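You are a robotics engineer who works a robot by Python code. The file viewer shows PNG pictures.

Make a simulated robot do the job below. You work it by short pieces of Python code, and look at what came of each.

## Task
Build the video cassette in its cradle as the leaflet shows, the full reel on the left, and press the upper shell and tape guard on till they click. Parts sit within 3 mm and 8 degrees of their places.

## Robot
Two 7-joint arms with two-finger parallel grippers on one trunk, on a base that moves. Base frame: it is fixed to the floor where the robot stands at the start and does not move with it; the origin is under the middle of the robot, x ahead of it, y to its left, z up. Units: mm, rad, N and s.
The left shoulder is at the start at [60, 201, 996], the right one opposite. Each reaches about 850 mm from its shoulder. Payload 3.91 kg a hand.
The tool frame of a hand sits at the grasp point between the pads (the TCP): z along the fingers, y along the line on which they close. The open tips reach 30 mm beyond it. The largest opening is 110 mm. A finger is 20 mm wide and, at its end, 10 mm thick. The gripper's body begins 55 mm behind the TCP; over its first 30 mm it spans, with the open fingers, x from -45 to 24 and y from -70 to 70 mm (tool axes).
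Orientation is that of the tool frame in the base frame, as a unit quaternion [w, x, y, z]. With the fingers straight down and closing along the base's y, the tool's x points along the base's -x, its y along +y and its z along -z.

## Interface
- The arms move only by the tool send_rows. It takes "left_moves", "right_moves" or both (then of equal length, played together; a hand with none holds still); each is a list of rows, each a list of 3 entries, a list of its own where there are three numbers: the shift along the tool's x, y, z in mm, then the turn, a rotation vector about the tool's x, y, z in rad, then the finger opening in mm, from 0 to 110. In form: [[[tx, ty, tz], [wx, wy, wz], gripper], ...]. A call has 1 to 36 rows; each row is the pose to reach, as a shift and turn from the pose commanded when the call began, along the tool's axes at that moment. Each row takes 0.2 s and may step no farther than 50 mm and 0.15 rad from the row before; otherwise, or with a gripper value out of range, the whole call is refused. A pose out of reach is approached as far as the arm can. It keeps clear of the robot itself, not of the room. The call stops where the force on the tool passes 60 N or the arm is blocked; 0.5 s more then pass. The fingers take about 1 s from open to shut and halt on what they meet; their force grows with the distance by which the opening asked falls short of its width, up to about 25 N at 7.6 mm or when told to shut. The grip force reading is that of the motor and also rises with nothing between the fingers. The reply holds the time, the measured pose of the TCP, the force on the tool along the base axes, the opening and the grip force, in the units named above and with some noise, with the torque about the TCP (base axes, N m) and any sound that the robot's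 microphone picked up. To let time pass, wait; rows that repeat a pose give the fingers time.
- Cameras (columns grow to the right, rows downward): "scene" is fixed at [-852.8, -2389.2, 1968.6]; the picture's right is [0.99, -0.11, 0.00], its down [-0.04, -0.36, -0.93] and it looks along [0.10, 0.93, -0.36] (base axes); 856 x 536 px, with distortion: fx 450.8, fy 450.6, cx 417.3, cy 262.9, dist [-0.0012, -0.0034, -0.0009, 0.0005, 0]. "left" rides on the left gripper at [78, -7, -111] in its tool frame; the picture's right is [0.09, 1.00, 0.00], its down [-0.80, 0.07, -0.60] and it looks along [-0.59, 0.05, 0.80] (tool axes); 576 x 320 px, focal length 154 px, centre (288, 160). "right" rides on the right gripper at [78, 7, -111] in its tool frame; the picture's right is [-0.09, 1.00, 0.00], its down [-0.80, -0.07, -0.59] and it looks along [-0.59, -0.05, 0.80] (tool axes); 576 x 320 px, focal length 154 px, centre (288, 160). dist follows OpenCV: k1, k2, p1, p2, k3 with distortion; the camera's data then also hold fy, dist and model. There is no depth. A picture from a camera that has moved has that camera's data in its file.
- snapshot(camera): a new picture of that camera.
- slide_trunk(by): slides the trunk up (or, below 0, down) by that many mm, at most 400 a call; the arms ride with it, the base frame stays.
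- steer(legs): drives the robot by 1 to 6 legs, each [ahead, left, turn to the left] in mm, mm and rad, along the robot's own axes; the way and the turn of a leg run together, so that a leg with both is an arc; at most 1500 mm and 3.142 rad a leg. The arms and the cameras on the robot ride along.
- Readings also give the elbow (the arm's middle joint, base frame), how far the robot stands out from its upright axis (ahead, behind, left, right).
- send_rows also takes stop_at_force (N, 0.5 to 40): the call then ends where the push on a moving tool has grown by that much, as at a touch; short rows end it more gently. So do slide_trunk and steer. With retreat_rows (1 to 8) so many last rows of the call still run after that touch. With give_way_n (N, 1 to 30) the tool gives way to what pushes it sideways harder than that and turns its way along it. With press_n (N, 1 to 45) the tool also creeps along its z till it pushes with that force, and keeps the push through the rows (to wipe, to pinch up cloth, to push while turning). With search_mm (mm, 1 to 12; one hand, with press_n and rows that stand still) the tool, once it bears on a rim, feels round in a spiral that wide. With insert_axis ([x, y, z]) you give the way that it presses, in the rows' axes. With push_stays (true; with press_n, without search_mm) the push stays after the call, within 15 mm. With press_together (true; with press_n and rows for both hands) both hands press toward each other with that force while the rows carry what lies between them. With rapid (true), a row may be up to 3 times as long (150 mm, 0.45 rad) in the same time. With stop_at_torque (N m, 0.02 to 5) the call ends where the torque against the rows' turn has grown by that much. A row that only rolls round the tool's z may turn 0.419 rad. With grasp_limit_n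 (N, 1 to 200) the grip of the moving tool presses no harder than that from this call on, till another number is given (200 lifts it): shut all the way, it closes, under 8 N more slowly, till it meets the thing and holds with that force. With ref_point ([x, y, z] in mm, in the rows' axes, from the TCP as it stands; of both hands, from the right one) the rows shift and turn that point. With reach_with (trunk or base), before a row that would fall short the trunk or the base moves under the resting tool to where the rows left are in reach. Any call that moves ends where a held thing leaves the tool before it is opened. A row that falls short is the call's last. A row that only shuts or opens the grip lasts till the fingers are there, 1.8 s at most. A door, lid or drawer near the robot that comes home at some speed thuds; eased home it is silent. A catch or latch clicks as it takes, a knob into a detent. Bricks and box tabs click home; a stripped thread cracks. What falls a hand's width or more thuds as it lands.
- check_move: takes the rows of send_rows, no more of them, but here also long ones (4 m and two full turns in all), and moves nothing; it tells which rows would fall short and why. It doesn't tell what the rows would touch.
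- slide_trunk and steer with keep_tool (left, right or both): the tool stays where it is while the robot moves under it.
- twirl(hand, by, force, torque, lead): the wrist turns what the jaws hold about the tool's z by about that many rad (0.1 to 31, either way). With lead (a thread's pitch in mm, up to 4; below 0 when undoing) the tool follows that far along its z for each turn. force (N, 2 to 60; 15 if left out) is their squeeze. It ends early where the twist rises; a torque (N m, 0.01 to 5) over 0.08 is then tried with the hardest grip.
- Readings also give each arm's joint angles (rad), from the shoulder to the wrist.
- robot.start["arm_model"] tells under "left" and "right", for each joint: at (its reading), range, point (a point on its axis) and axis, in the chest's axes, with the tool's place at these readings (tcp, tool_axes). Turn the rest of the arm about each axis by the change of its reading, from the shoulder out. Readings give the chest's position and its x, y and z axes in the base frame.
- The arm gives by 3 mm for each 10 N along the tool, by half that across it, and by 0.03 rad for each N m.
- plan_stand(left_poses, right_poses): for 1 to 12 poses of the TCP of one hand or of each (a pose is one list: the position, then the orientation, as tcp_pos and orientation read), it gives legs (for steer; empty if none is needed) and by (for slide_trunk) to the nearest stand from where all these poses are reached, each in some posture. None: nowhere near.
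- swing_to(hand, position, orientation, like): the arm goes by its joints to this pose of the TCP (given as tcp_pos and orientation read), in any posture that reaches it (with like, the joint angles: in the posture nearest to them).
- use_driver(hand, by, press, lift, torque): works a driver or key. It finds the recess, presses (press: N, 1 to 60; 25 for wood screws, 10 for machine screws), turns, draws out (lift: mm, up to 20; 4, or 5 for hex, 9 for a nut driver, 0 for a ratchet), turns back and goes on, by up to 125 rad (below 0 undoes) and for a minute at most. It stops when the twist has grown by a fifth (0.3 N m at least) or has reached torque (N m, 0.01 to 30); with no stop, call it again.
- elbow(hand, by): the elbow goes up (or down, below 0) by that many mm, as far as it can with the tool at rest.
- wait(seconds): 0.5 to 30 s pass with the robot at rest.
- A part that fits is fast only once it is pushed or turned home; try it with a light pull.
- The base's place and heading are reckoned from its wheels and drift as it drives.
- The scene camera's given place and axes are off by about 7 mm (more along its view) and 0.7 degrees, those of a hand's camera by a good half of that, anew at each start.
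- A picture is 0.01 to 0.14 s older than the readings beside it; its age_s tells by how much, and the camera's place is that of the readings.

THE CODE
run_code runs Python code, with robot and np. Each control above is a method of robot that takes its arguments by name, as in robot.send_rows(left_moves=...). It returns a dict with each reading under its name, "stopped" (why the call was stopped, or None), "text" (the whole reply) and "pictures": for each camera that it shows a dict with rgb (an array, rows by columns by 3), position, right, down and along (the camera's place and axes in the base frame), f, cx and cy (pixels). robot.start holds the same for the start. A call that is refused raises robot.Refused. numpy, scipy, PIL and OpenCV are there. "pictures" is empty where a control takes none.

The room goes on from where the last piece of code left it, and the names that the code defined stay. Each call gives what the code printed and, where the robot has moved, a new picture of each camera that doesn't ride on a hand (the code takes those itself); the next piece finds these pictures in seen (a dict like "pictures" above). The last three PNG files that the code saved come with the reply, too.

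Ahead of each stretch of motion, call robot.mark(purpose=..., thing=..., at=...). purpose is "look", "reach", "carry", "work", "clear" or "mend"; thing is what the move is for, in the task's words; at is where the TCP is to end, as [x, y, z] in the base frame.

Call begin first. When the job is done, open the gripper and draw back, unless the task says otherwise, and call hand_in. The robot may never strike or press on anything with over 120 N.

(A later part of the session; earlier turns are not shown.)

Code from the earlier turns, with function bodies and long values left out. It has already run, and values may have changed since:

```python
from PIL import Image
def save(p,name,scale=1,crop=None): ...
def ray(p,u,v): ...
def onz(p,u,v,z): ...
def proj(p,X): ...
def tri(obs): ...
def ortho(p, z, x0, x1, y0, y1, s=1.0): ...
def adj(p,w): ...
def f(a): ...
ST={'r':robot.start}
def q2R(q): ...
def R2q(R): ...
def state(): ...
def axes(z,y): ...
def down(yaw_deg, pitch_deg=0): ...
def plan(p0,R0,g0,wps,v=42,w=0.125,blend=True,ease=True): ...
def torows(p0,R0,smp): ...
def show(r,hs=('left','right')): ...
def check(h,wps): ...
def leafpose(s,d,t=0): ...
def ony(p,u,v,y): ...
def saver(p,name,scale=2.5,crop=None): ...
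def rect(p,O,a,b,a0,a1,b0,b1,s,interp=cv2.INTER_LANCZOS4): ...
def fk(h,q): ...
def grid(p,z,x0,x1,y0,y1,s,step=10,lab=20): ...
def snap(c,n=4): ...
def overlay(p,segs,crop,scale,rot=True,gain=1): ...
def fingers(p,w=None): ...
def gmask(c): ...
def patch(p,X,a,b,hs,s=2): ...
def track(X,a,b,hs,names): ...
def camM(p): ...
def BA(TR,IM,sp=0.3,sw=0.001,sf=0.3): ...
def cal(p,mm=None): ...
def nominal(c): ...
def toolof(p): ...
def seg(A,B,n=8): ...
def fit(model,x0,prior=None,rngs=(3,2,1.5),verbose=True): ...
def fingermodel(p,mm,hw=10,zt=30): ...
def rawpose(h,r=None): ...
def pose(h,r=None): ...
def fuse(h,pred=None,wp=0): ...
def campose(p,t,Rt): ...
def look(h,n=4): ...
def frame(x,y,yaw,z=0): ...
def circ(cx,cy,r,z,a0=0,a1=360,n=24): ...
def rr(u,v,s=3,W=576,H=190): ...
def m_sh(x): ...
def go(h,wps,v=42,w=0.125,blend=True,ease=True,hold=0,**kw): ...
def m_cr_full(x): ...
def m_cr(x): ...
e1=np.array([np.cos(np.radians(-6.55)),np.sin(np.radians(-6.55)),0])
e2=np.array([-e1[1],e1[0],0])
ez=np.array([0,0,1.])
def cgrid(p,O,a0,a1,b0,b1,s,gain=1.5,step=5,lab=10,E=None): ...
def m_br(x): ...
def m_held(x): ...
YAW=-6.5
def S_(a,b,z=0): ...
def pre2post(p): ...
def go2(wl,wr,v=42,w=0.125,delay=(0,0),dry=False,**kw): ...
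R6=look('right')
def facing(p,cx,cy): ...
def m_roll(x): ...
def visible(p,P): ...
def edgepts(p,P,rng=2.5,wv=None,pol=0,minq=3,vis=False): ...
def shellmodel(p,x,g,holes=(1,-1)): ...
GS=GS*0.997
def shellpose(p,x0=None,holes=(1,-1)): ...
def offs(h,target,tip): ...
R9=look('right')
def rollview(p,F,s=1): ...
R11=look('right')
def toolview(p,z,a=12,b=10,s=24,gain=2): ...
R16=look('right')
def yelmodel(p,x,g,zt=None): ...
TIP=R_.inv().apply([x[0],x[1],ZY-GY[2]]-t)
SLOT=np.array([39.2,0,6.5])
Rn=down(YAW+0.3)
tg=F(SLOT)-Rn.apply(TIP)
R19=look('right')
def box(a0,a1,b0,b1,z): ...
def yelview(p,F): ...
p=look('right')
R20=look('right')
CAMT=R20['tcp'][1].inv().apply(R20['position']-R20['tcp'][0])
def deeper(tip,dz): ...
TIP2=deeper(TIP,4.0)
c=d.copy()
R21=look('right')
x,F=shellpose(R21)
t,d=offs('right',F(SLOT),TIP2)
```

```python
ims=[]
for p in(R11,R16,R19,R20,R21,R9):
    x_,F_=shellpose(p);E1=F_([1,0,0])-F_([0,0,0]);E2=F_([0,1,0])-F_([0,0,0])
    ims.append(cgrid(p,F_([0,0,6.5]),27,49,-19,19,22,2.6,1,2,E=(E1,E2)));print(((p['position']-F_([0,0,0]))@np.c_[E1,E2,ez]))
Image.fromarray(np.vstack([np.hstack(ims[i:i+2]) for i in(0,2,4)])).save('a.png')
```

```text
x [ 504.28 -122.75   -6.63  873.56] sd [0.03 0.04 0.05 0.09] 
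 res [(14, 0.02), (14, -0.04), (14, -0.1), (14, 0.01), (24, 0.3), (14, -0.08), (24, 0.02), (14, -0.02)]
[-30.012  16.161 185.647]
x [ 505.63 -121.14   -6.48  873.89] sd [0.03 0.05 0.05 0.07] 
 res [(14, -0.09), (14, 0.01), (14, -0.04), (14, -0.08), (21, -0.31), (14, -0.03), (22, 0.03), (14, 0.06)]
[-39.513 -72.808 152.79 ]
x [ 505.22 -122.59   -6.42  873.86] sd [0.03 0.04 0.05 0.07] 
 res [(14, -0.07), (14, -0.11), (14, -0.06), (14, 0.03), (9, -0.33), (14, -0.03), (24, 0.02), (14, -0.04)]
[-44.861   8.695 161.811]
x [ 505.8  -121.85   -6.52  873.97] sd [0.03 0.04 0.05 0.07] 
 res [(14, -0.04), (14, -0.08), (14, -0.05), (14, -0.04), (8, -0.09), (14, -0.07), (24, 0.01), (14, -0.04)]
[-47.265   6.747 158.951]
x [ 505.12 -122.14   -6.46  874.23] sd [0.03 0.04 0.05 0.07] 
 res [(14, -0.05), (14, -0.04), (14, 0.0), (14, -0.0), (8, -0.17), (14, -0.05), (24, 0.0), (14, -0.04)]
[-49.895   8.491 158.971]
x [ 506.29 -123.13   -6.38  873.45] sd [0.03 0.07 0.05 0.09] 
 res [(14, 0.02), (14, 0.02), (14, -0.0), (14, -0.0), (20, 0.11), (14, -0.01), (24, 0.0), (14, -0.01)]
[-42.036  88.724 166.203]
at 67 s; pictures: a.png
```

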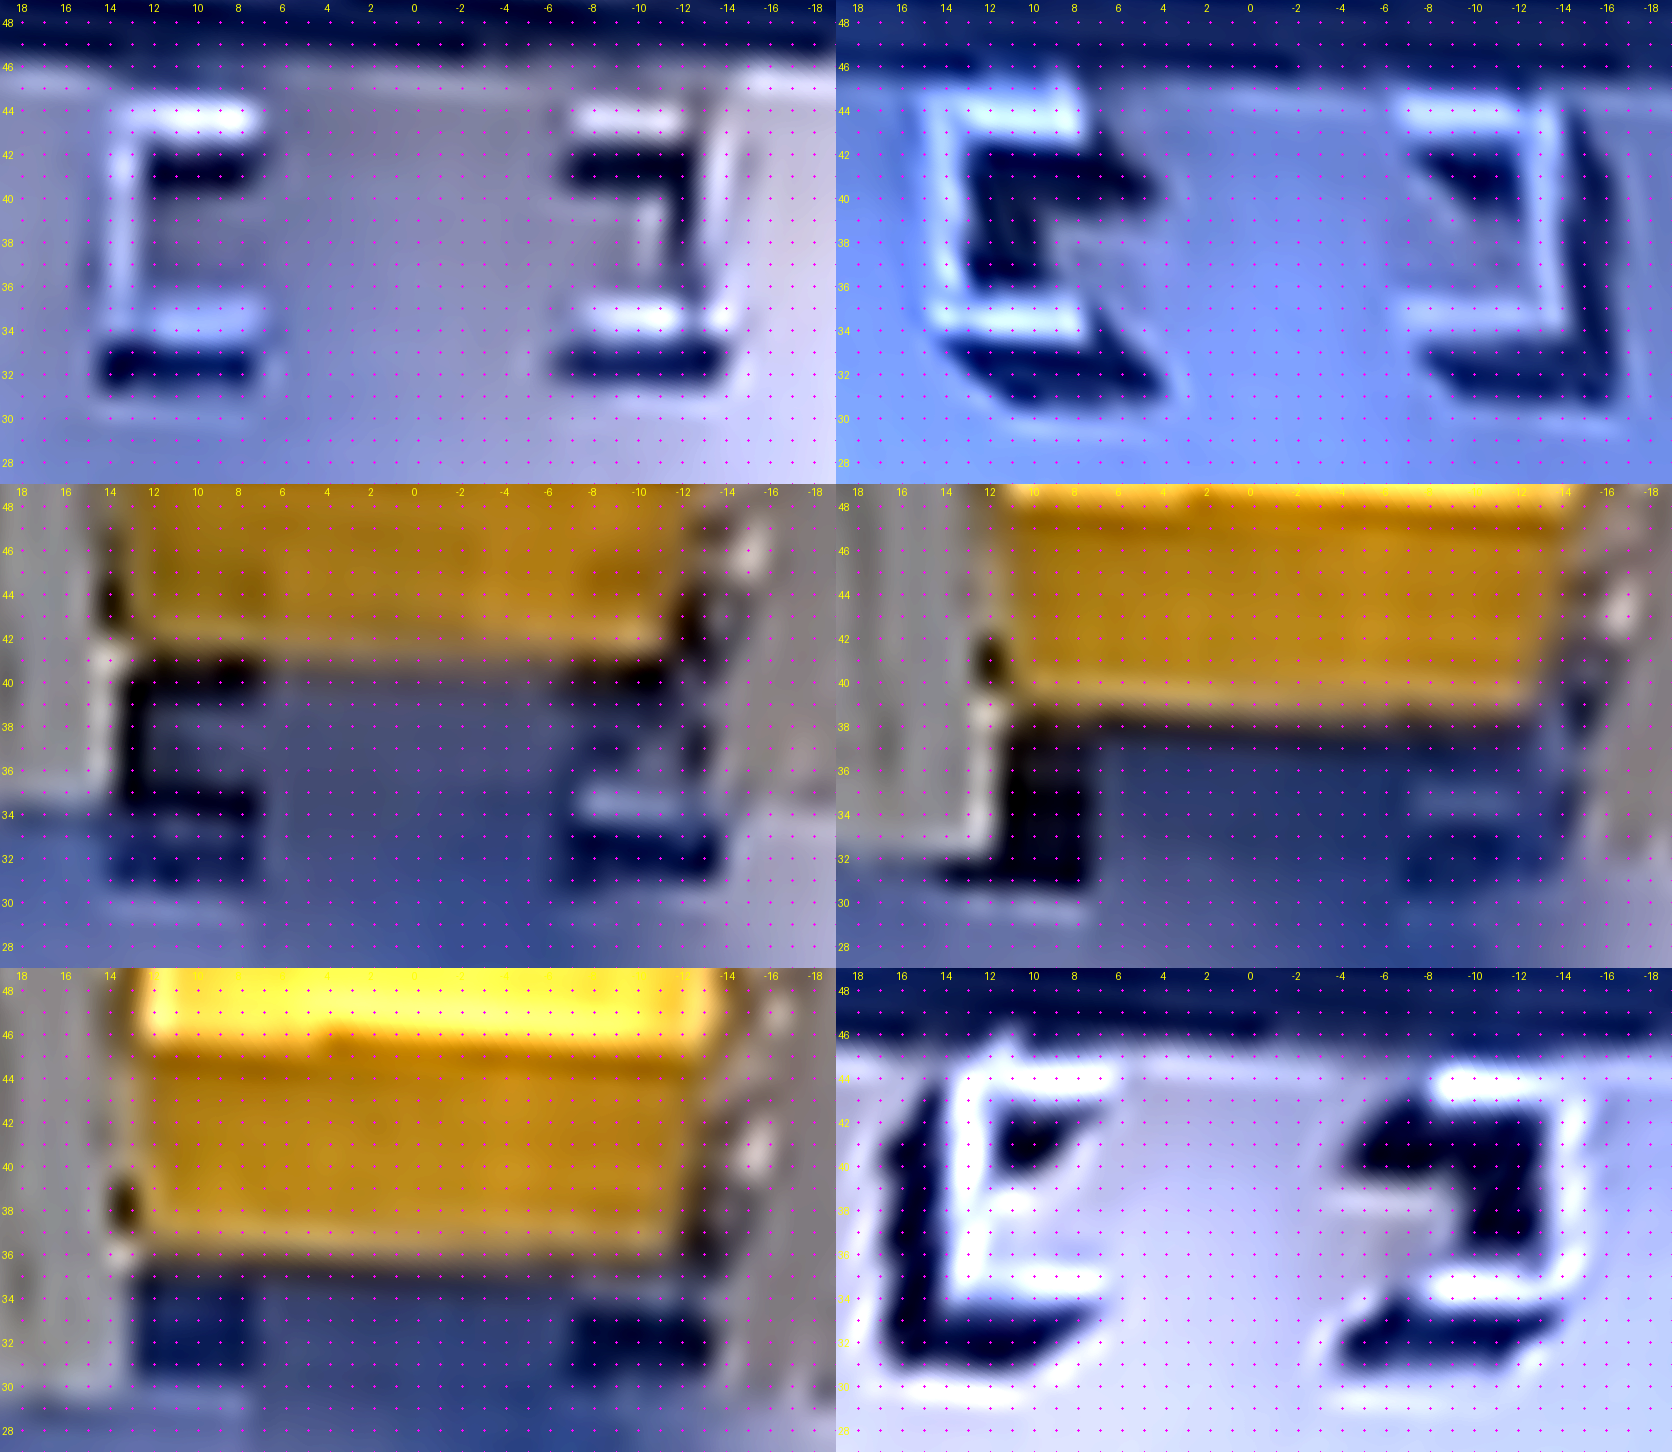

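```python
c=0.75*e1-0.45*e2
r=go('right',[(t+c+[0,0,.7],None,None),(t+c+[0,0,-8],None,None)],v=2.2,stop_at_force=3.5)
R22=p=look('right');x,F=shellpose(R22);t,d=offs('right',F(SLOT),TIP2)
E1=F([1,0,0])-F([0,0,0]);E2=F([0,1,0])-F([0,0,0])
Image.fromarray(cgrid(p,F([0,0,6.5]),27,55,-19,19,22,2.2,1,2,E=(E1,E2))).save('a.png')
```

```text
dev tcp [ 0.7 -0.1 -0. ] cam [-2.  -0.1 -0. ] rot mrad [-1.8  4.6  5.5] [-0.1  3.9  5.7]
right [ 537.047 -125.544  915.817] z [ 0.002 -0.003 -1.   ] yaw -6.18 F [0.2, -0.4, 1.7] T [0.05, -0.01, 0.04] w 22.9 gf 25.1
t 69.1 stopped stopped in row 6 (right hand): the force on the tool changed by as much as was asked; the commanded pose now lies on the row's line, as far along as the tool got ["right joints allow a turn about the tool's z of: [3.316, -4.538]", "stopped in row 6 (right hand): the force on the tool changed by as much as was asked; the commanded pose now lies on the row's line, as far along as the tool got"]
x [ 504.75 -121.93   -6.5   873.32] sd [0.04 0.04 0.05 0.07] 
 res [(14, -0.05), (14, -0.0), (14, -0.12), (14, -0.02), (7, -0.41), (14, -0.09), (24, 0.04), (14, -0.04)]
offset e1,e2,z [-0.066  0.228  6.906]
at 69 s; pictures: scene, a.png
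```

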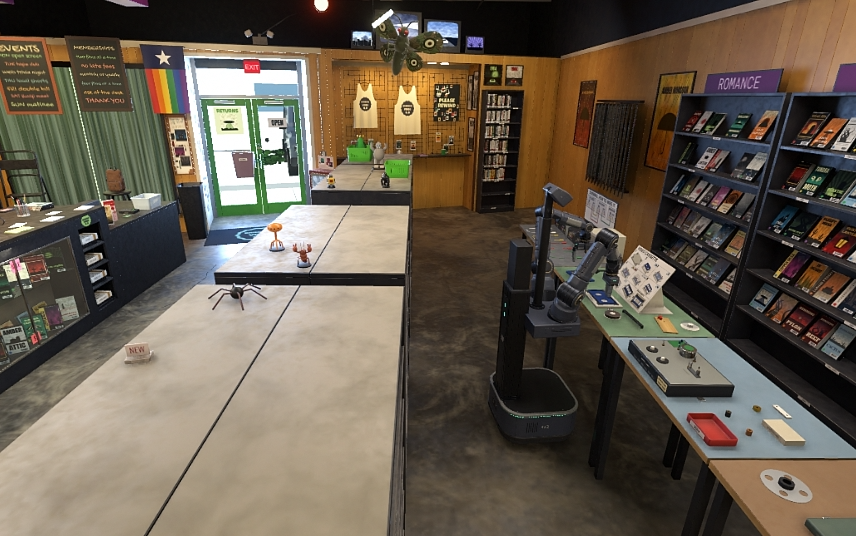

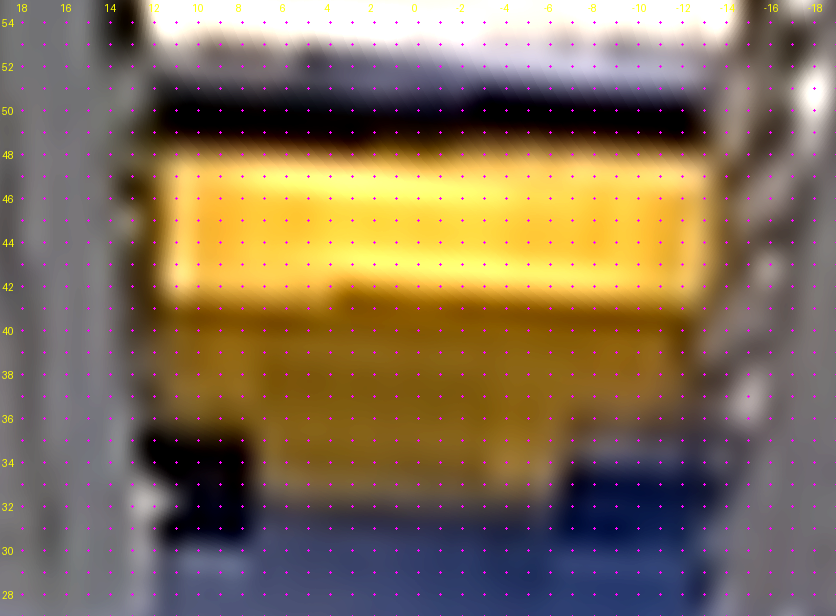

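```python
RED=dict(wv=np.array([0,1.,0]),minq=2)
def redmodel(p,x,g,sides=True):
    Fr=frame(*x);T,Lh,hb,hr=g   # +x = back of lock (away from nose)
    o=[(p,Fr(circ(0,s*hb,hr,0,0,320,9))) for s in(1,-1)]+[(p,Fr(seg([T,-Lh+2.5,0],[T,Lh-2.5,0],10)))]
    if sides:o+=[(p,Fr(seg([-3,s*Lh,0],[3,s*Lh,0],4))) for s in(1,-1)]
    return o
xk=fit(lambda x:redmodel(R6,[x[0],x[1],x[2],881.5],x[3:]),[692.4,-401.2,-29.7,5,13,8,2.1],prior=np.array([3,3,9,1,1,1,1]),rngs=(2,1.5,1.2))
GK=xk[3:]
t,R_=pose('right')
robot.mark(purpose='clear',thing='yellow plate',at=(t+[0,0,24]).tolist())
go('right',[(t+[0,0,.5],None,32)],ease=False,hold=2)
g=frame(*xk[:3],920)([-4,0,0])
robot.mark(purpose='reach',thing='red lock',at=[g[0],g[1],903])
go('right',[(t+[0,0,24],None,34),([570,-370,950],down(-20),36),([670,-400,942],down(xk[2]),36),(g,down(xk[2]),36)])
R23=look('right');x=fit(lambda x:redmodel(R23,[*x,881.5],GK),xk[:3],prior=np.ones(3)*5,rngs=(3,1.5,1.2))
overlay(R23,[c[1] for c in redmodel(R23,[*x,881.5],GK)],(240,100,340,170),14,gain=1.3).save('a.png')
```

```text
x [ 692.28 -401.12  -31.5     5.02   13.73    8.02    2.09] sd [0.09 0.08 0.56 0.17 0.1  0.09 0.07] 
 res [(9, -0.03), (9, 0.05), (10, 0.01), (4, 0.01), (4, 0.06)]
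  dev tcp [0.3 1.2 0.3] cam [-0.4  1.1  0.7] rot mrad [-0.7  2.4 -0.1] [-0.4  1.1 -2.2]
right [ 537.022 -125.246  916.443] z [ 0.002 -0.003 -1.   ] yaw -6.2 F [-0.3, 0.4, -0.6] T [0.0, -0.01, -0.01] w 32.1 gf 0.1
t 70.5 stopped None ["right joints allow a turn about the tool's z of: [3.316, -4.538]"]
  dev tcp [1.7 0.4 2.3] cam [-0.5  0.1  0.6] rot mrad [ 4.4  0.8 -3.2] [ 2.4  1.1 -3.3]
right [ 689.207 -398.879  920.833] z [-0.001  0.002 -1.   ] yaw -31.61 F [0.3, -0.2, 0.5] T [0.0, 0.02, 0.03] w 34.9 gf 0.1
t 73.9 stopped None ["right joints allow a turn about the tool's z of: [3.316, -3.84]"]
x [ 691.35 -399.85  -31.52] sd [0.1  0.1  0.77] 
 res [(9, 0.08), (9, 0.0), (10, 0.08), (4, 0.24), (4, -0.14)]
at 74 s; pictures: scene, a.png
```

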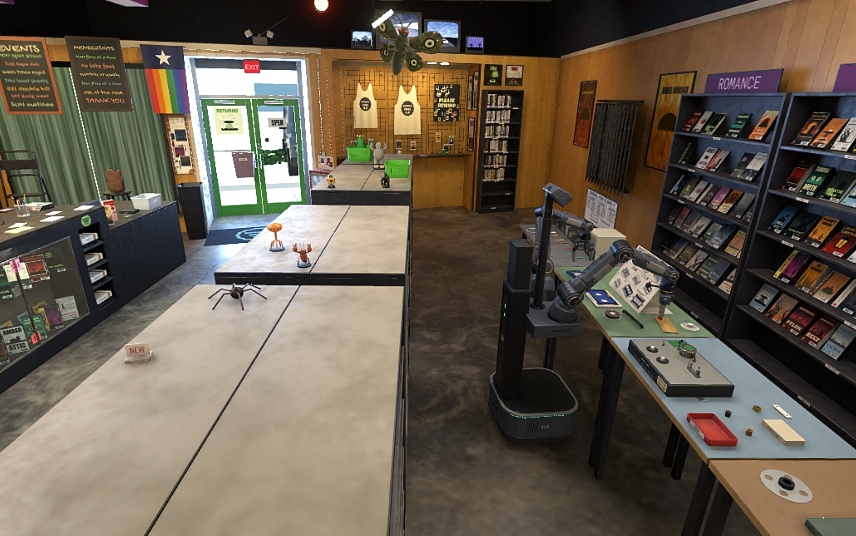

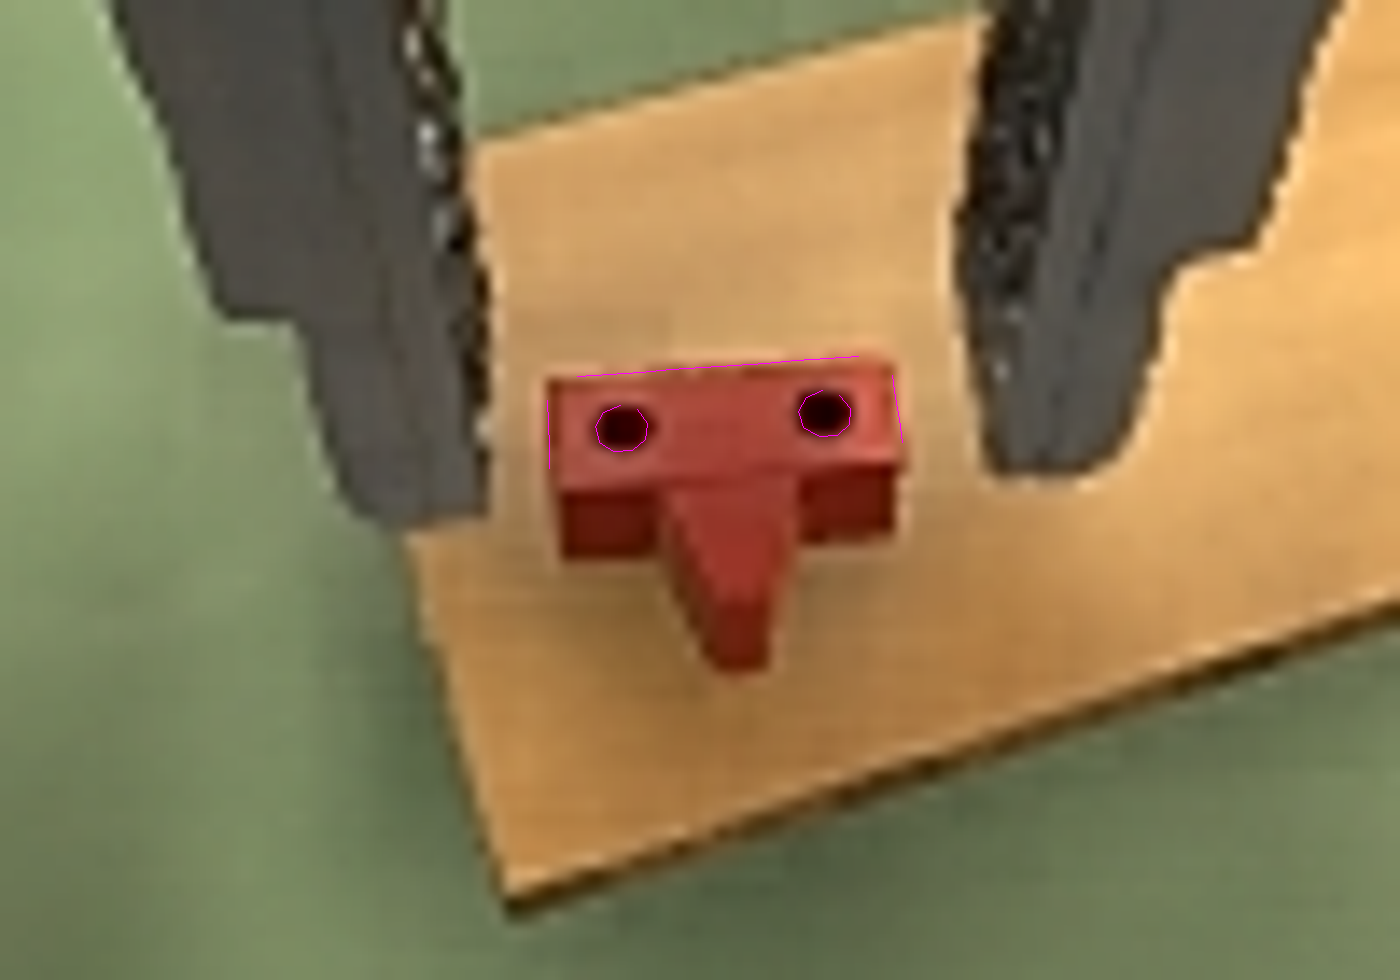

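```python
go('right',[(frame(*x,904)([-3.6,0,0]),down(x[2]),36)],v=10)
p=look('right');x=fit(lambda x:redmodel(p,[*x,881.5],GK),x,prior=np.ones(3)*5,rngs=(3,1.5,1.2))
go('right',[(None,None,16)],ease=False)
t,R_=pose('right');q=R_.inv().apply([x[0],x[1],881.5]-t);q[1]=0;q=t+R_.apply(q)
R24=look('right');x=fit(lambda x:redmodel(R24,[*x,881.5],GK,False),[q[0],q[1],x[2]],prior=np.array([2,2,5]),rngs=(2,1.5,1.2))
Fr=frame(*x,881.5)
xh=fit(lambda h:[(R24,Fr(seg([-h[0],s*8,z],[-h[0],s*11.5,z],4))) for s in(1,-1) for z in(0,-h[1])],[5,12.5],prior=np.ones(2)*2,rngs=(1.5,1.2))
TOPK=R_.inv().apply([x[0],x[1],881.5]-t);print(TOPK)
overlay(R24,[c[1] for c in redmodel(R24,[*x,881.5],GK)],(240,100,340,170),14,gain=1.3).save('a.png')
LOCK=np.array([-40.45,0.1,13.]);Rn=down(YAW-180)
TIP=deeper(TOPK+[0,0,13.2],3.5);tg=F(LOCK)-Rn.apply(TIP)
wp=[(t+[0,0,30],None,None),([560,-385,965],down(-70),None),([480,-230,965],down(-140),None),(tg+[0,-15,30],Rn,None),(tg+[0,0,12],None,None)]
check('right',wp);print(tg,TIP,ST['r']['right_joint angles'])
```

```text
dev tcp [ 0.4 -0.5  0.4] cam [-1.4 -0.4 -0.8] rot mrad [ 4.4  0.8 -0.9] [ 2.   1.7 -3.8]
right [ 688.162 -398.077  903.95 ] z [-0.     0.001 -1.   ] yaw -31.56 F [-0.2, -0.9, -0.6] T [-0.01, 0.03, 0.01] w 34.9 gf 0.0
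t 75.1 stopped None ["right joints allow a turn about the tool's z of: [3.316, -3.84]"]
x [ 691.84 -401.49  -31.05] sd [0.09 0.11 0.72] 
 res [(9, -0.09), (9, -0.06), (10, 0.03), (4, 0.31), (3, -0.19)]
  dev tcp [ 0.5 -0.2  0.6] cam [-1.3 -0.1 -0.5] rot mrad [ 1.7  1.1 -2.3] [ 1.   2.4 -3.3]
right [ 688.071 -398.116  903.969] z [-0.001  0.001 -1.   ] yaw -31.6 F [-0.8, -0.2, -0.1] T [-0.01, 0.0, 0.01] w 27.0 gf 25.1
t 75.6 stopped None ["right joints allow a turn about the tool's z of: [3.316, -3.84]"]
x [ 692.5  -400.84  -31.14] sd [0.1  0.11 0.69] 
 res [(9, -0.03), (9, -0.04), (10, 0.01)]
x [ 4.75 13.03] sd [0.2  0.44] 
 res [(4, -0.18), (4, 0.16), (4, -0.23), (4, 0.11)]
[-5.223 -0.013 22.462]
25 right hand would fall short: row 25 (row 25: the arm would meet the other arm; short by 5.0 mm and 0.0 rad; another posture of the arm reaches the last pose; with reach_with the robot looks for a place from which the rows are in reach)
[ 471.804 -118.269  925.48 ] [-7.301 -0.192 39.162] [-0.045, 0.635, -0.216, 1.4, -0.248, 1.087, 0.536]
at 76 s; pictures: scene, a.png
```

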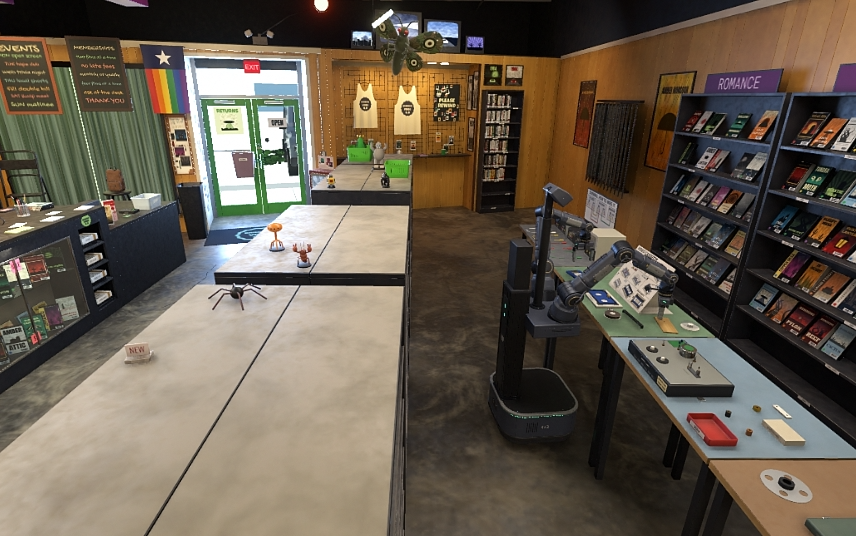

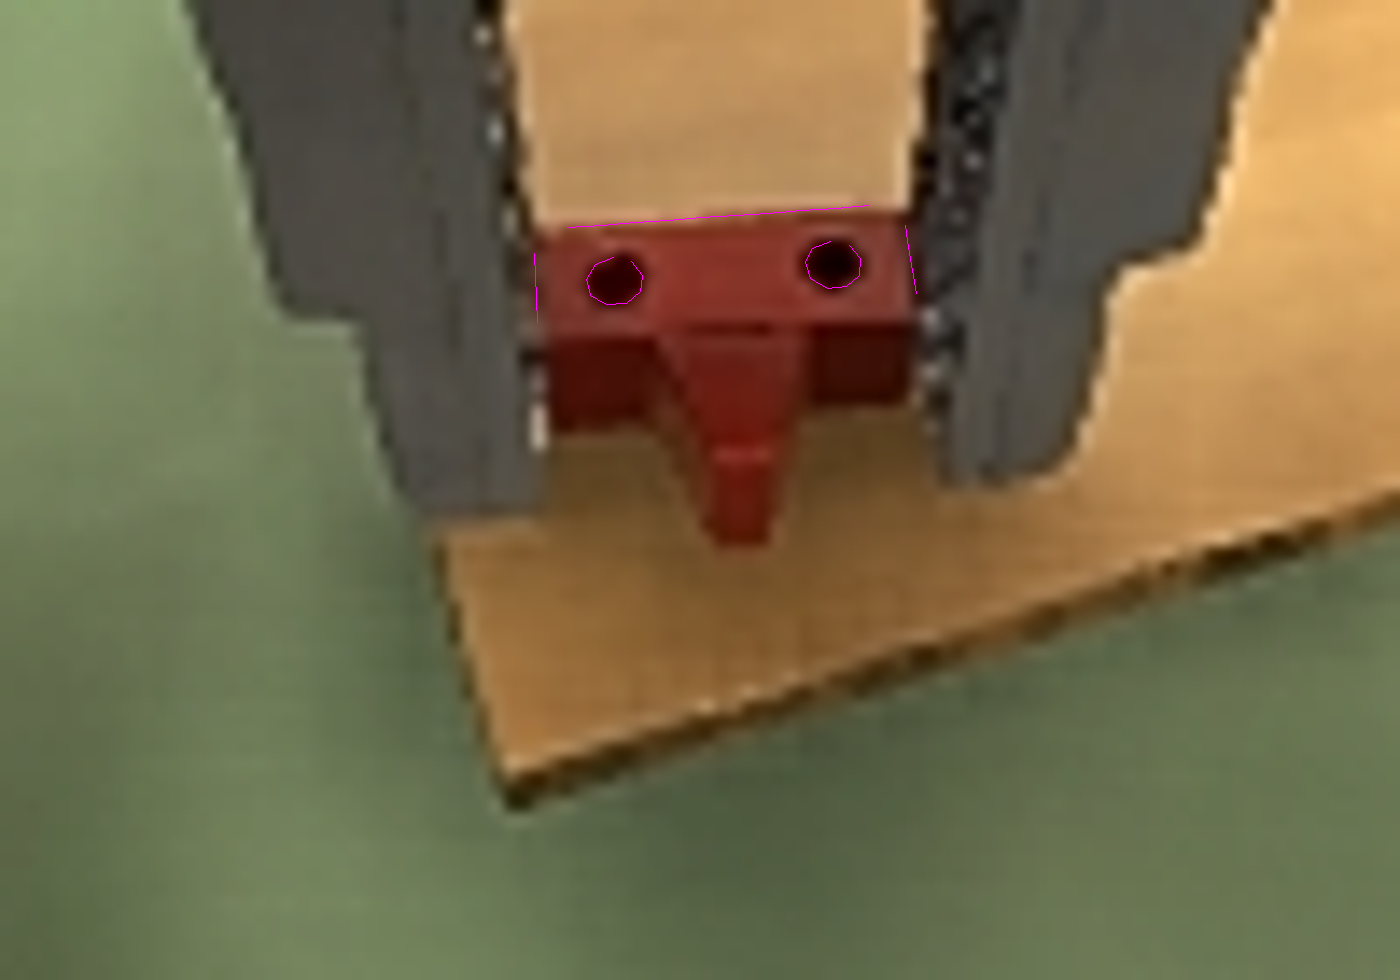

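```python
wp=[(t+[0,0,30],None,None),([570,-395,965],down(0),None),([520,-280,968],down(75),None),([485,-180,962],down(140),None),(tg+[0,-5,28],Rn,None),(tg+[0,0,12],None,None)]
check('right',wp+[(tg+[0,0,-14],None,None)])
print(ST['r']['left_elbow'],ST['r']['right_elbow'])
```

```text
32 right hand would fall short: row 27, 28, 29, 30, 31, 32 (row 27: the arm would meet the robot's body; short by 1.0 mm and 0.628 rad; another posture of the arm reaches the last pose; with reach_with the robot looks for a place from which the rows are in reach)
[235.4, 214.2, 1311.1] [410.2, -391.9, 1255.8]
at 76 s; pictures: scene
```

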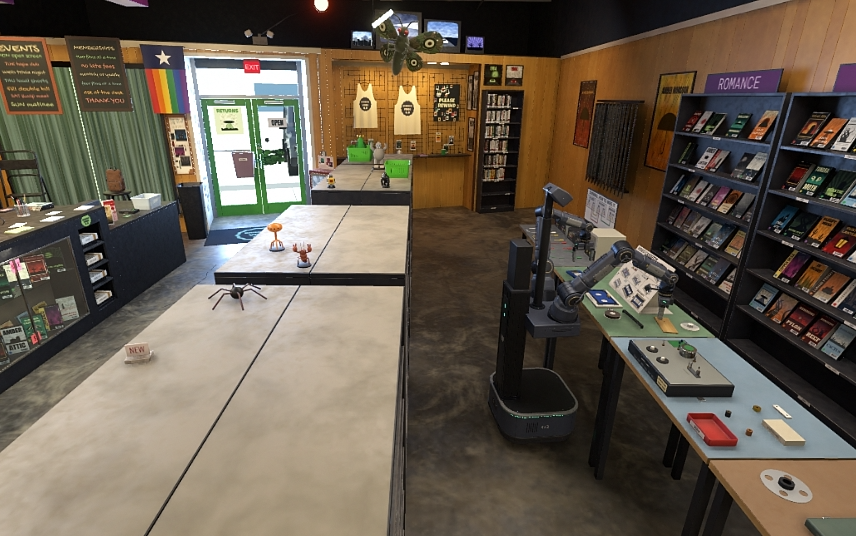

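```python
def torows(p0,R0,smp):
    out=[];prev=np.zeros(3)
    for p,R_,g in smp:
        w=(R0.inv()*R_).as_rotvec();n=np.linalg.norm(w)
        if n>1:
            w2=w*(1-2*np.pi/n)
            if np.linalg.norm(w2-prev)<np.linalg.norm(w-prev):w=w2
        prev=w;out.append([R0.inv().apply(p-p0).round(3).tolist(),w.round(5).tolist(),round(g,2)])
    return out
check('right',wp+[(tg+[0,0,-14],None,None)])
```

```text
32 every row is in reach
at 76 s; pictures: scene
```

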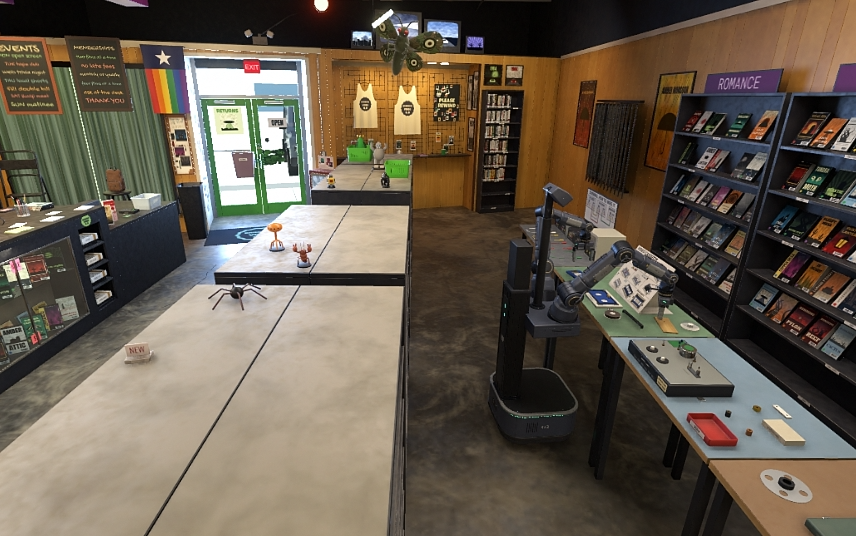

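```python
robot.mark(purpose='carry',thing='red lock',at=(tg-[0,0,13]).tolist())
go('right',wp,w=0.14)
R25=p=look('right');x,F=shellpose(R25);t,d=offs('right',F(LOCK),TIP)
def lockview(p,F):
    tt,R_=p['tcp']
    overlay(p,[tt+R_.apply(TOPK+circ(0,s*8,2.1,0)) for s in(1,-1)]+[F(circ(LOCK[0],LOCK[1]+s*8,1.5,0)) for s in(1,-1)],(240,90,340,160),14,gain=1.8).save('a.png')
lockview(p,F)
overlay(p,[c[1] for c in shellmodel(p,x,GS)],(130,0,450,192),5,gain=1.2).save('b.png')
```

```text
dev tcp [0.6 0.9 0.2] cam [ 0.2 -0.2 -0.2] rot mrad [-6.   0.3 -0.7] [-4.3  0.7 -2.3]
right [ 472.039 -118.074  937.488] z [-0.    -0.003 -1.   ] yaw 173.45 F [-0.1, -0.4, 0.9] T [-0.01, 0.02, -0.04] w 26.8 gf 24.6
t 81.8 stopped None ["right joints allow a turn about the tool's z of: [5.76, -1.745]"]
x [ 503.57 -121.55   -6.65  874.25] sd [0.06 0.07 0.08 0.13] 
 res [(14, 0.14), (14, -0.26), (14, 0.31), (14, -0.25), (24, -0.14), (13, -0.03), (6, -0.4), (13, 0.24)]
offset e1,e2,z [ -1.431   0.239 -11.079]
at 82 s; pictures: scene, a.png, b.png
```

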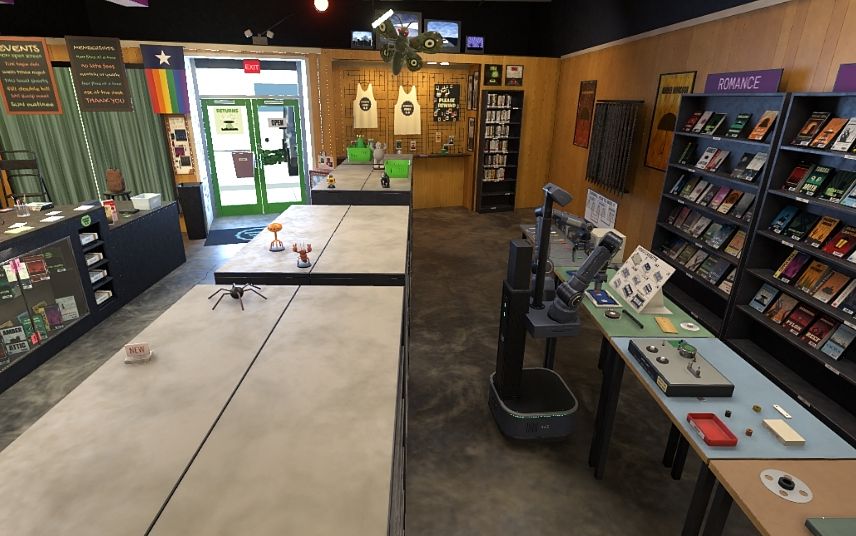

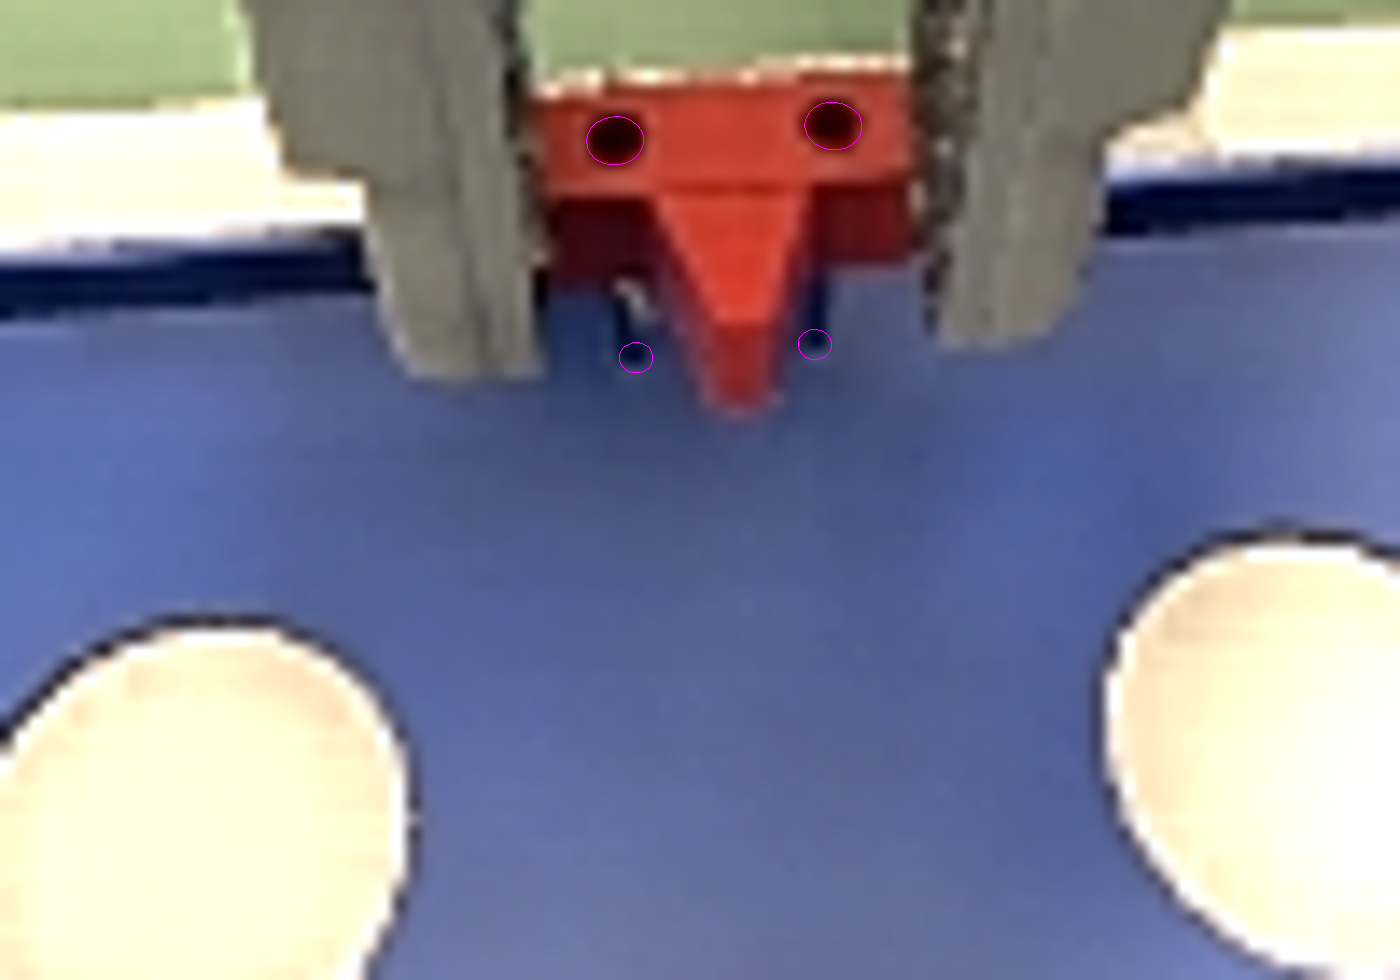

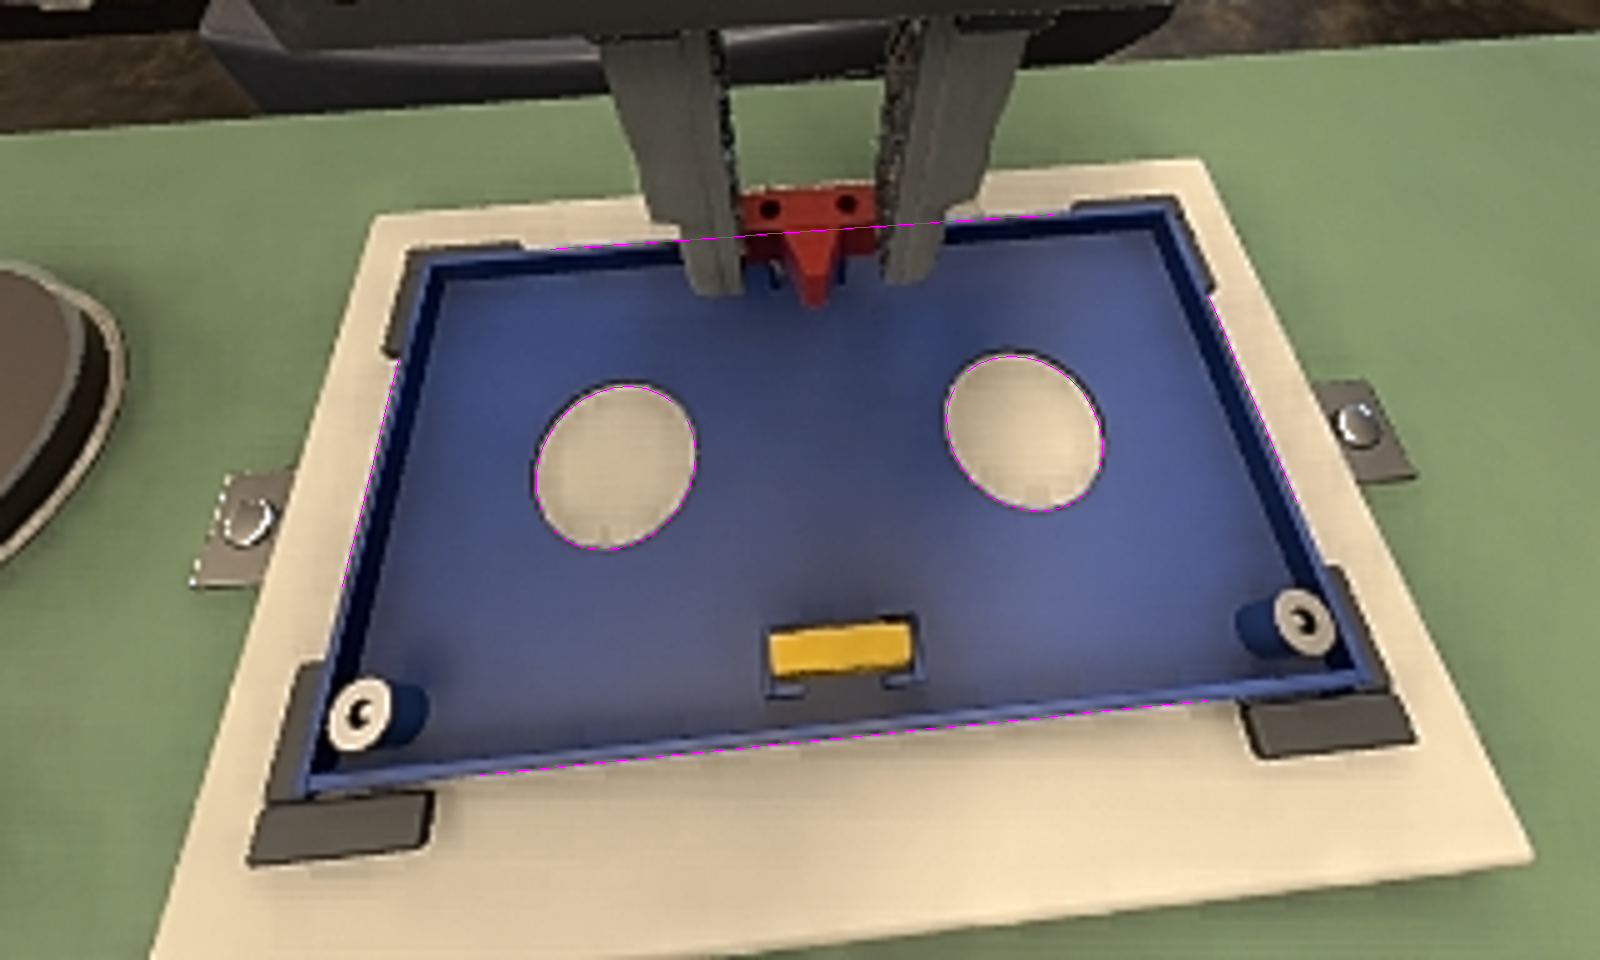

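```python
LOCK=np.array([-40.75,0.1,13.]);t,d=offs('right',F(LOCK),TIP)
r=go('right',[(t+d+[0,0,2.5],down(173.2),None)],v=5,stop_at_force=3.5)
p=look('right');x,F=shellpose(p);t,d=offs('right',F(LOCK),TIP)
if not r['stopped']:
    c=d.copy();c[2]=0
    r=go('right',[(t+c+[0,0,-.8],None,None),(t+c+[0,0,d[2]-14.5],None,None)],v=2.5,stop_at_force=3.5)
    p=look('right');x,F=shellpose(p);t,d=offs('right',F(LOCK),TIP)
R26=p;lockview(p,F)
```

```text
offset e1,e2,z [ -1.731   0.239 -11.079]
  dev tcp [ 0.4 -0.1 -1.8] cam [-0.4 -0.2 -2.3] rot mrad [-6.   0.4  2.6] [-4.5  2.3  3.9]
right [ 470.34  -117.673  928.396] z [-0.    -0.001 -1.   ] yaw 173.25 F [0.1, -0.1, 0.0] T [-0.01, 0.0, 0.0] w 26.8 gf 25.1
t 83.7 stopped None ["right joints allow a turn about the tool's z of: [5.76, -1.745]"]
x [ 503.26 -121.     -6.7   875.18] sd [0.05 0.05 0.07 0.1 ] 
 res [(14, 0.06), (14, -0.27), (14, 0.34), (14, -0.24), (24, -0.19), (13, -0.04), (7, -0.14), (13, 0.12)]
offset e1,e2,z [-0.353  0.496 -1.053]
  dev tcp [-0.8 -1.3 -1. ] cam [-0.1 -1.  -0.3] rot mrad [-4.7  0.   1.8] [-4.   1.5  2. ]
right [ 469.923 -117.425  912.676] z [-0.001 -0.002 -1.   ] yaw 173.27 F [-0.2, 0.4, 1.1] T [0.02, -0.01, -0.02] w 26.8 gf 25.2
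t 85.6 stopped None ["right joints allow a turn about the tool's z of: [5.934, -1.745]"]
x [ 503.92 -121.21   -6.66  874.01] sd [0.05 0.05 0.07 0.09] 
 res [(14, 0.15), (14, -0.27), (14, 0.38), (14, -0.27), (24, -0.19), (13, -0.05), (7, 0.1), (14, 0.17)]
offset e1,e2,z [ 0.763  0.176 13.496]
at 86 s; pictures: scene, a.png
```

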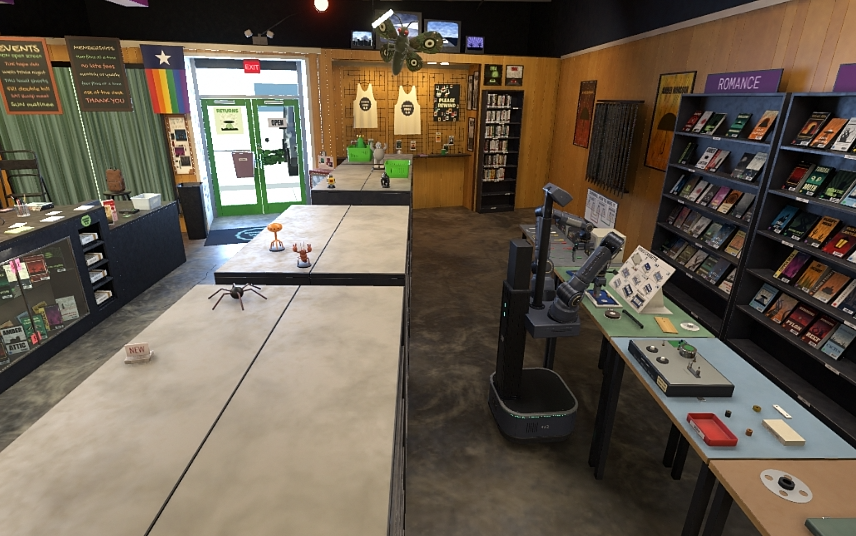

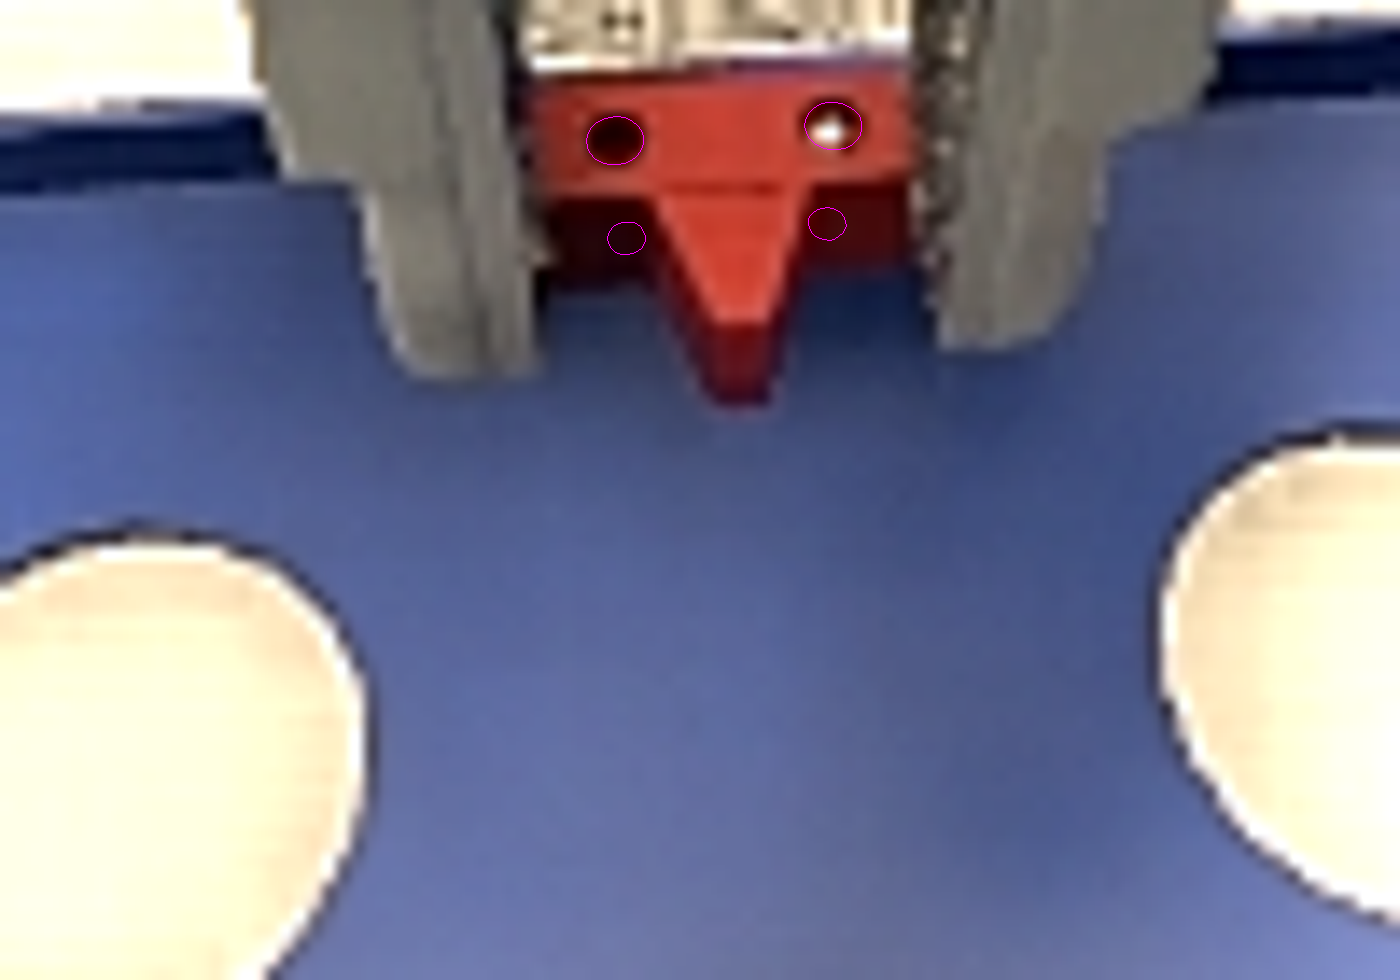

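```python
t,R_=pose('right')
robot.mark(purpose='clear',thing='red lock',at=(t+[0,0,28]).tolist())
go('right',[(t+[0,0,.4],None,36)],ease=False,hold=2)
robot.mark(purpose='reach',thing='full reel',at=[460,-329,903])
go('right',[(t+[0,0,28],None,40),([464,-250,955],down(110),100),([460,-329,930],down(83.5),100)],w=0.14)
R27=look('right');saver(R27,'r.png',5,(130,0,450,192))
saver(R25,'a.png',8,(400,30,560,160));saver(R16,'b.png',8,(80,0,260,130))
```

```text
dev tcp [-1.  -1.5 -1.8] cam [-1.7 -0.6 -1.2] rot mrad [4.6 3.4 3.3] [ 4.5 -0.   1.3]
right [ 469.588 -117.682  912.704] z [-0.001 -0.001 -1.   ] yaw 173.31 F [0.3, -0.4, 0.2] T [0.0, 0.01, 0.01] w 35.7 gf 0.0
t 86.8 stopped None ["right joints allow a turn about the tool's z of: [5.934, -1.571]"]
  dev tcp [ 1.8  0.  -0.4] cam [-0.  -0.  -0.3] rot mrad [1.5 1.3 3.1] [0.2 0.  2.3]
right [ 460.506 -329.006  929.804] z [-0.  0. -1.] yaw 83.59 F [1.1, -0.1, -0.1] T [0.0, -0.02, 0.03] w 99.6 gf 0.0
t 90.1 stopped None ["right joints allow a turn about the tool's z of: [4.014, -1.92]"]
at 90 s; pictures: scene, r.png, a.png, b.png
```

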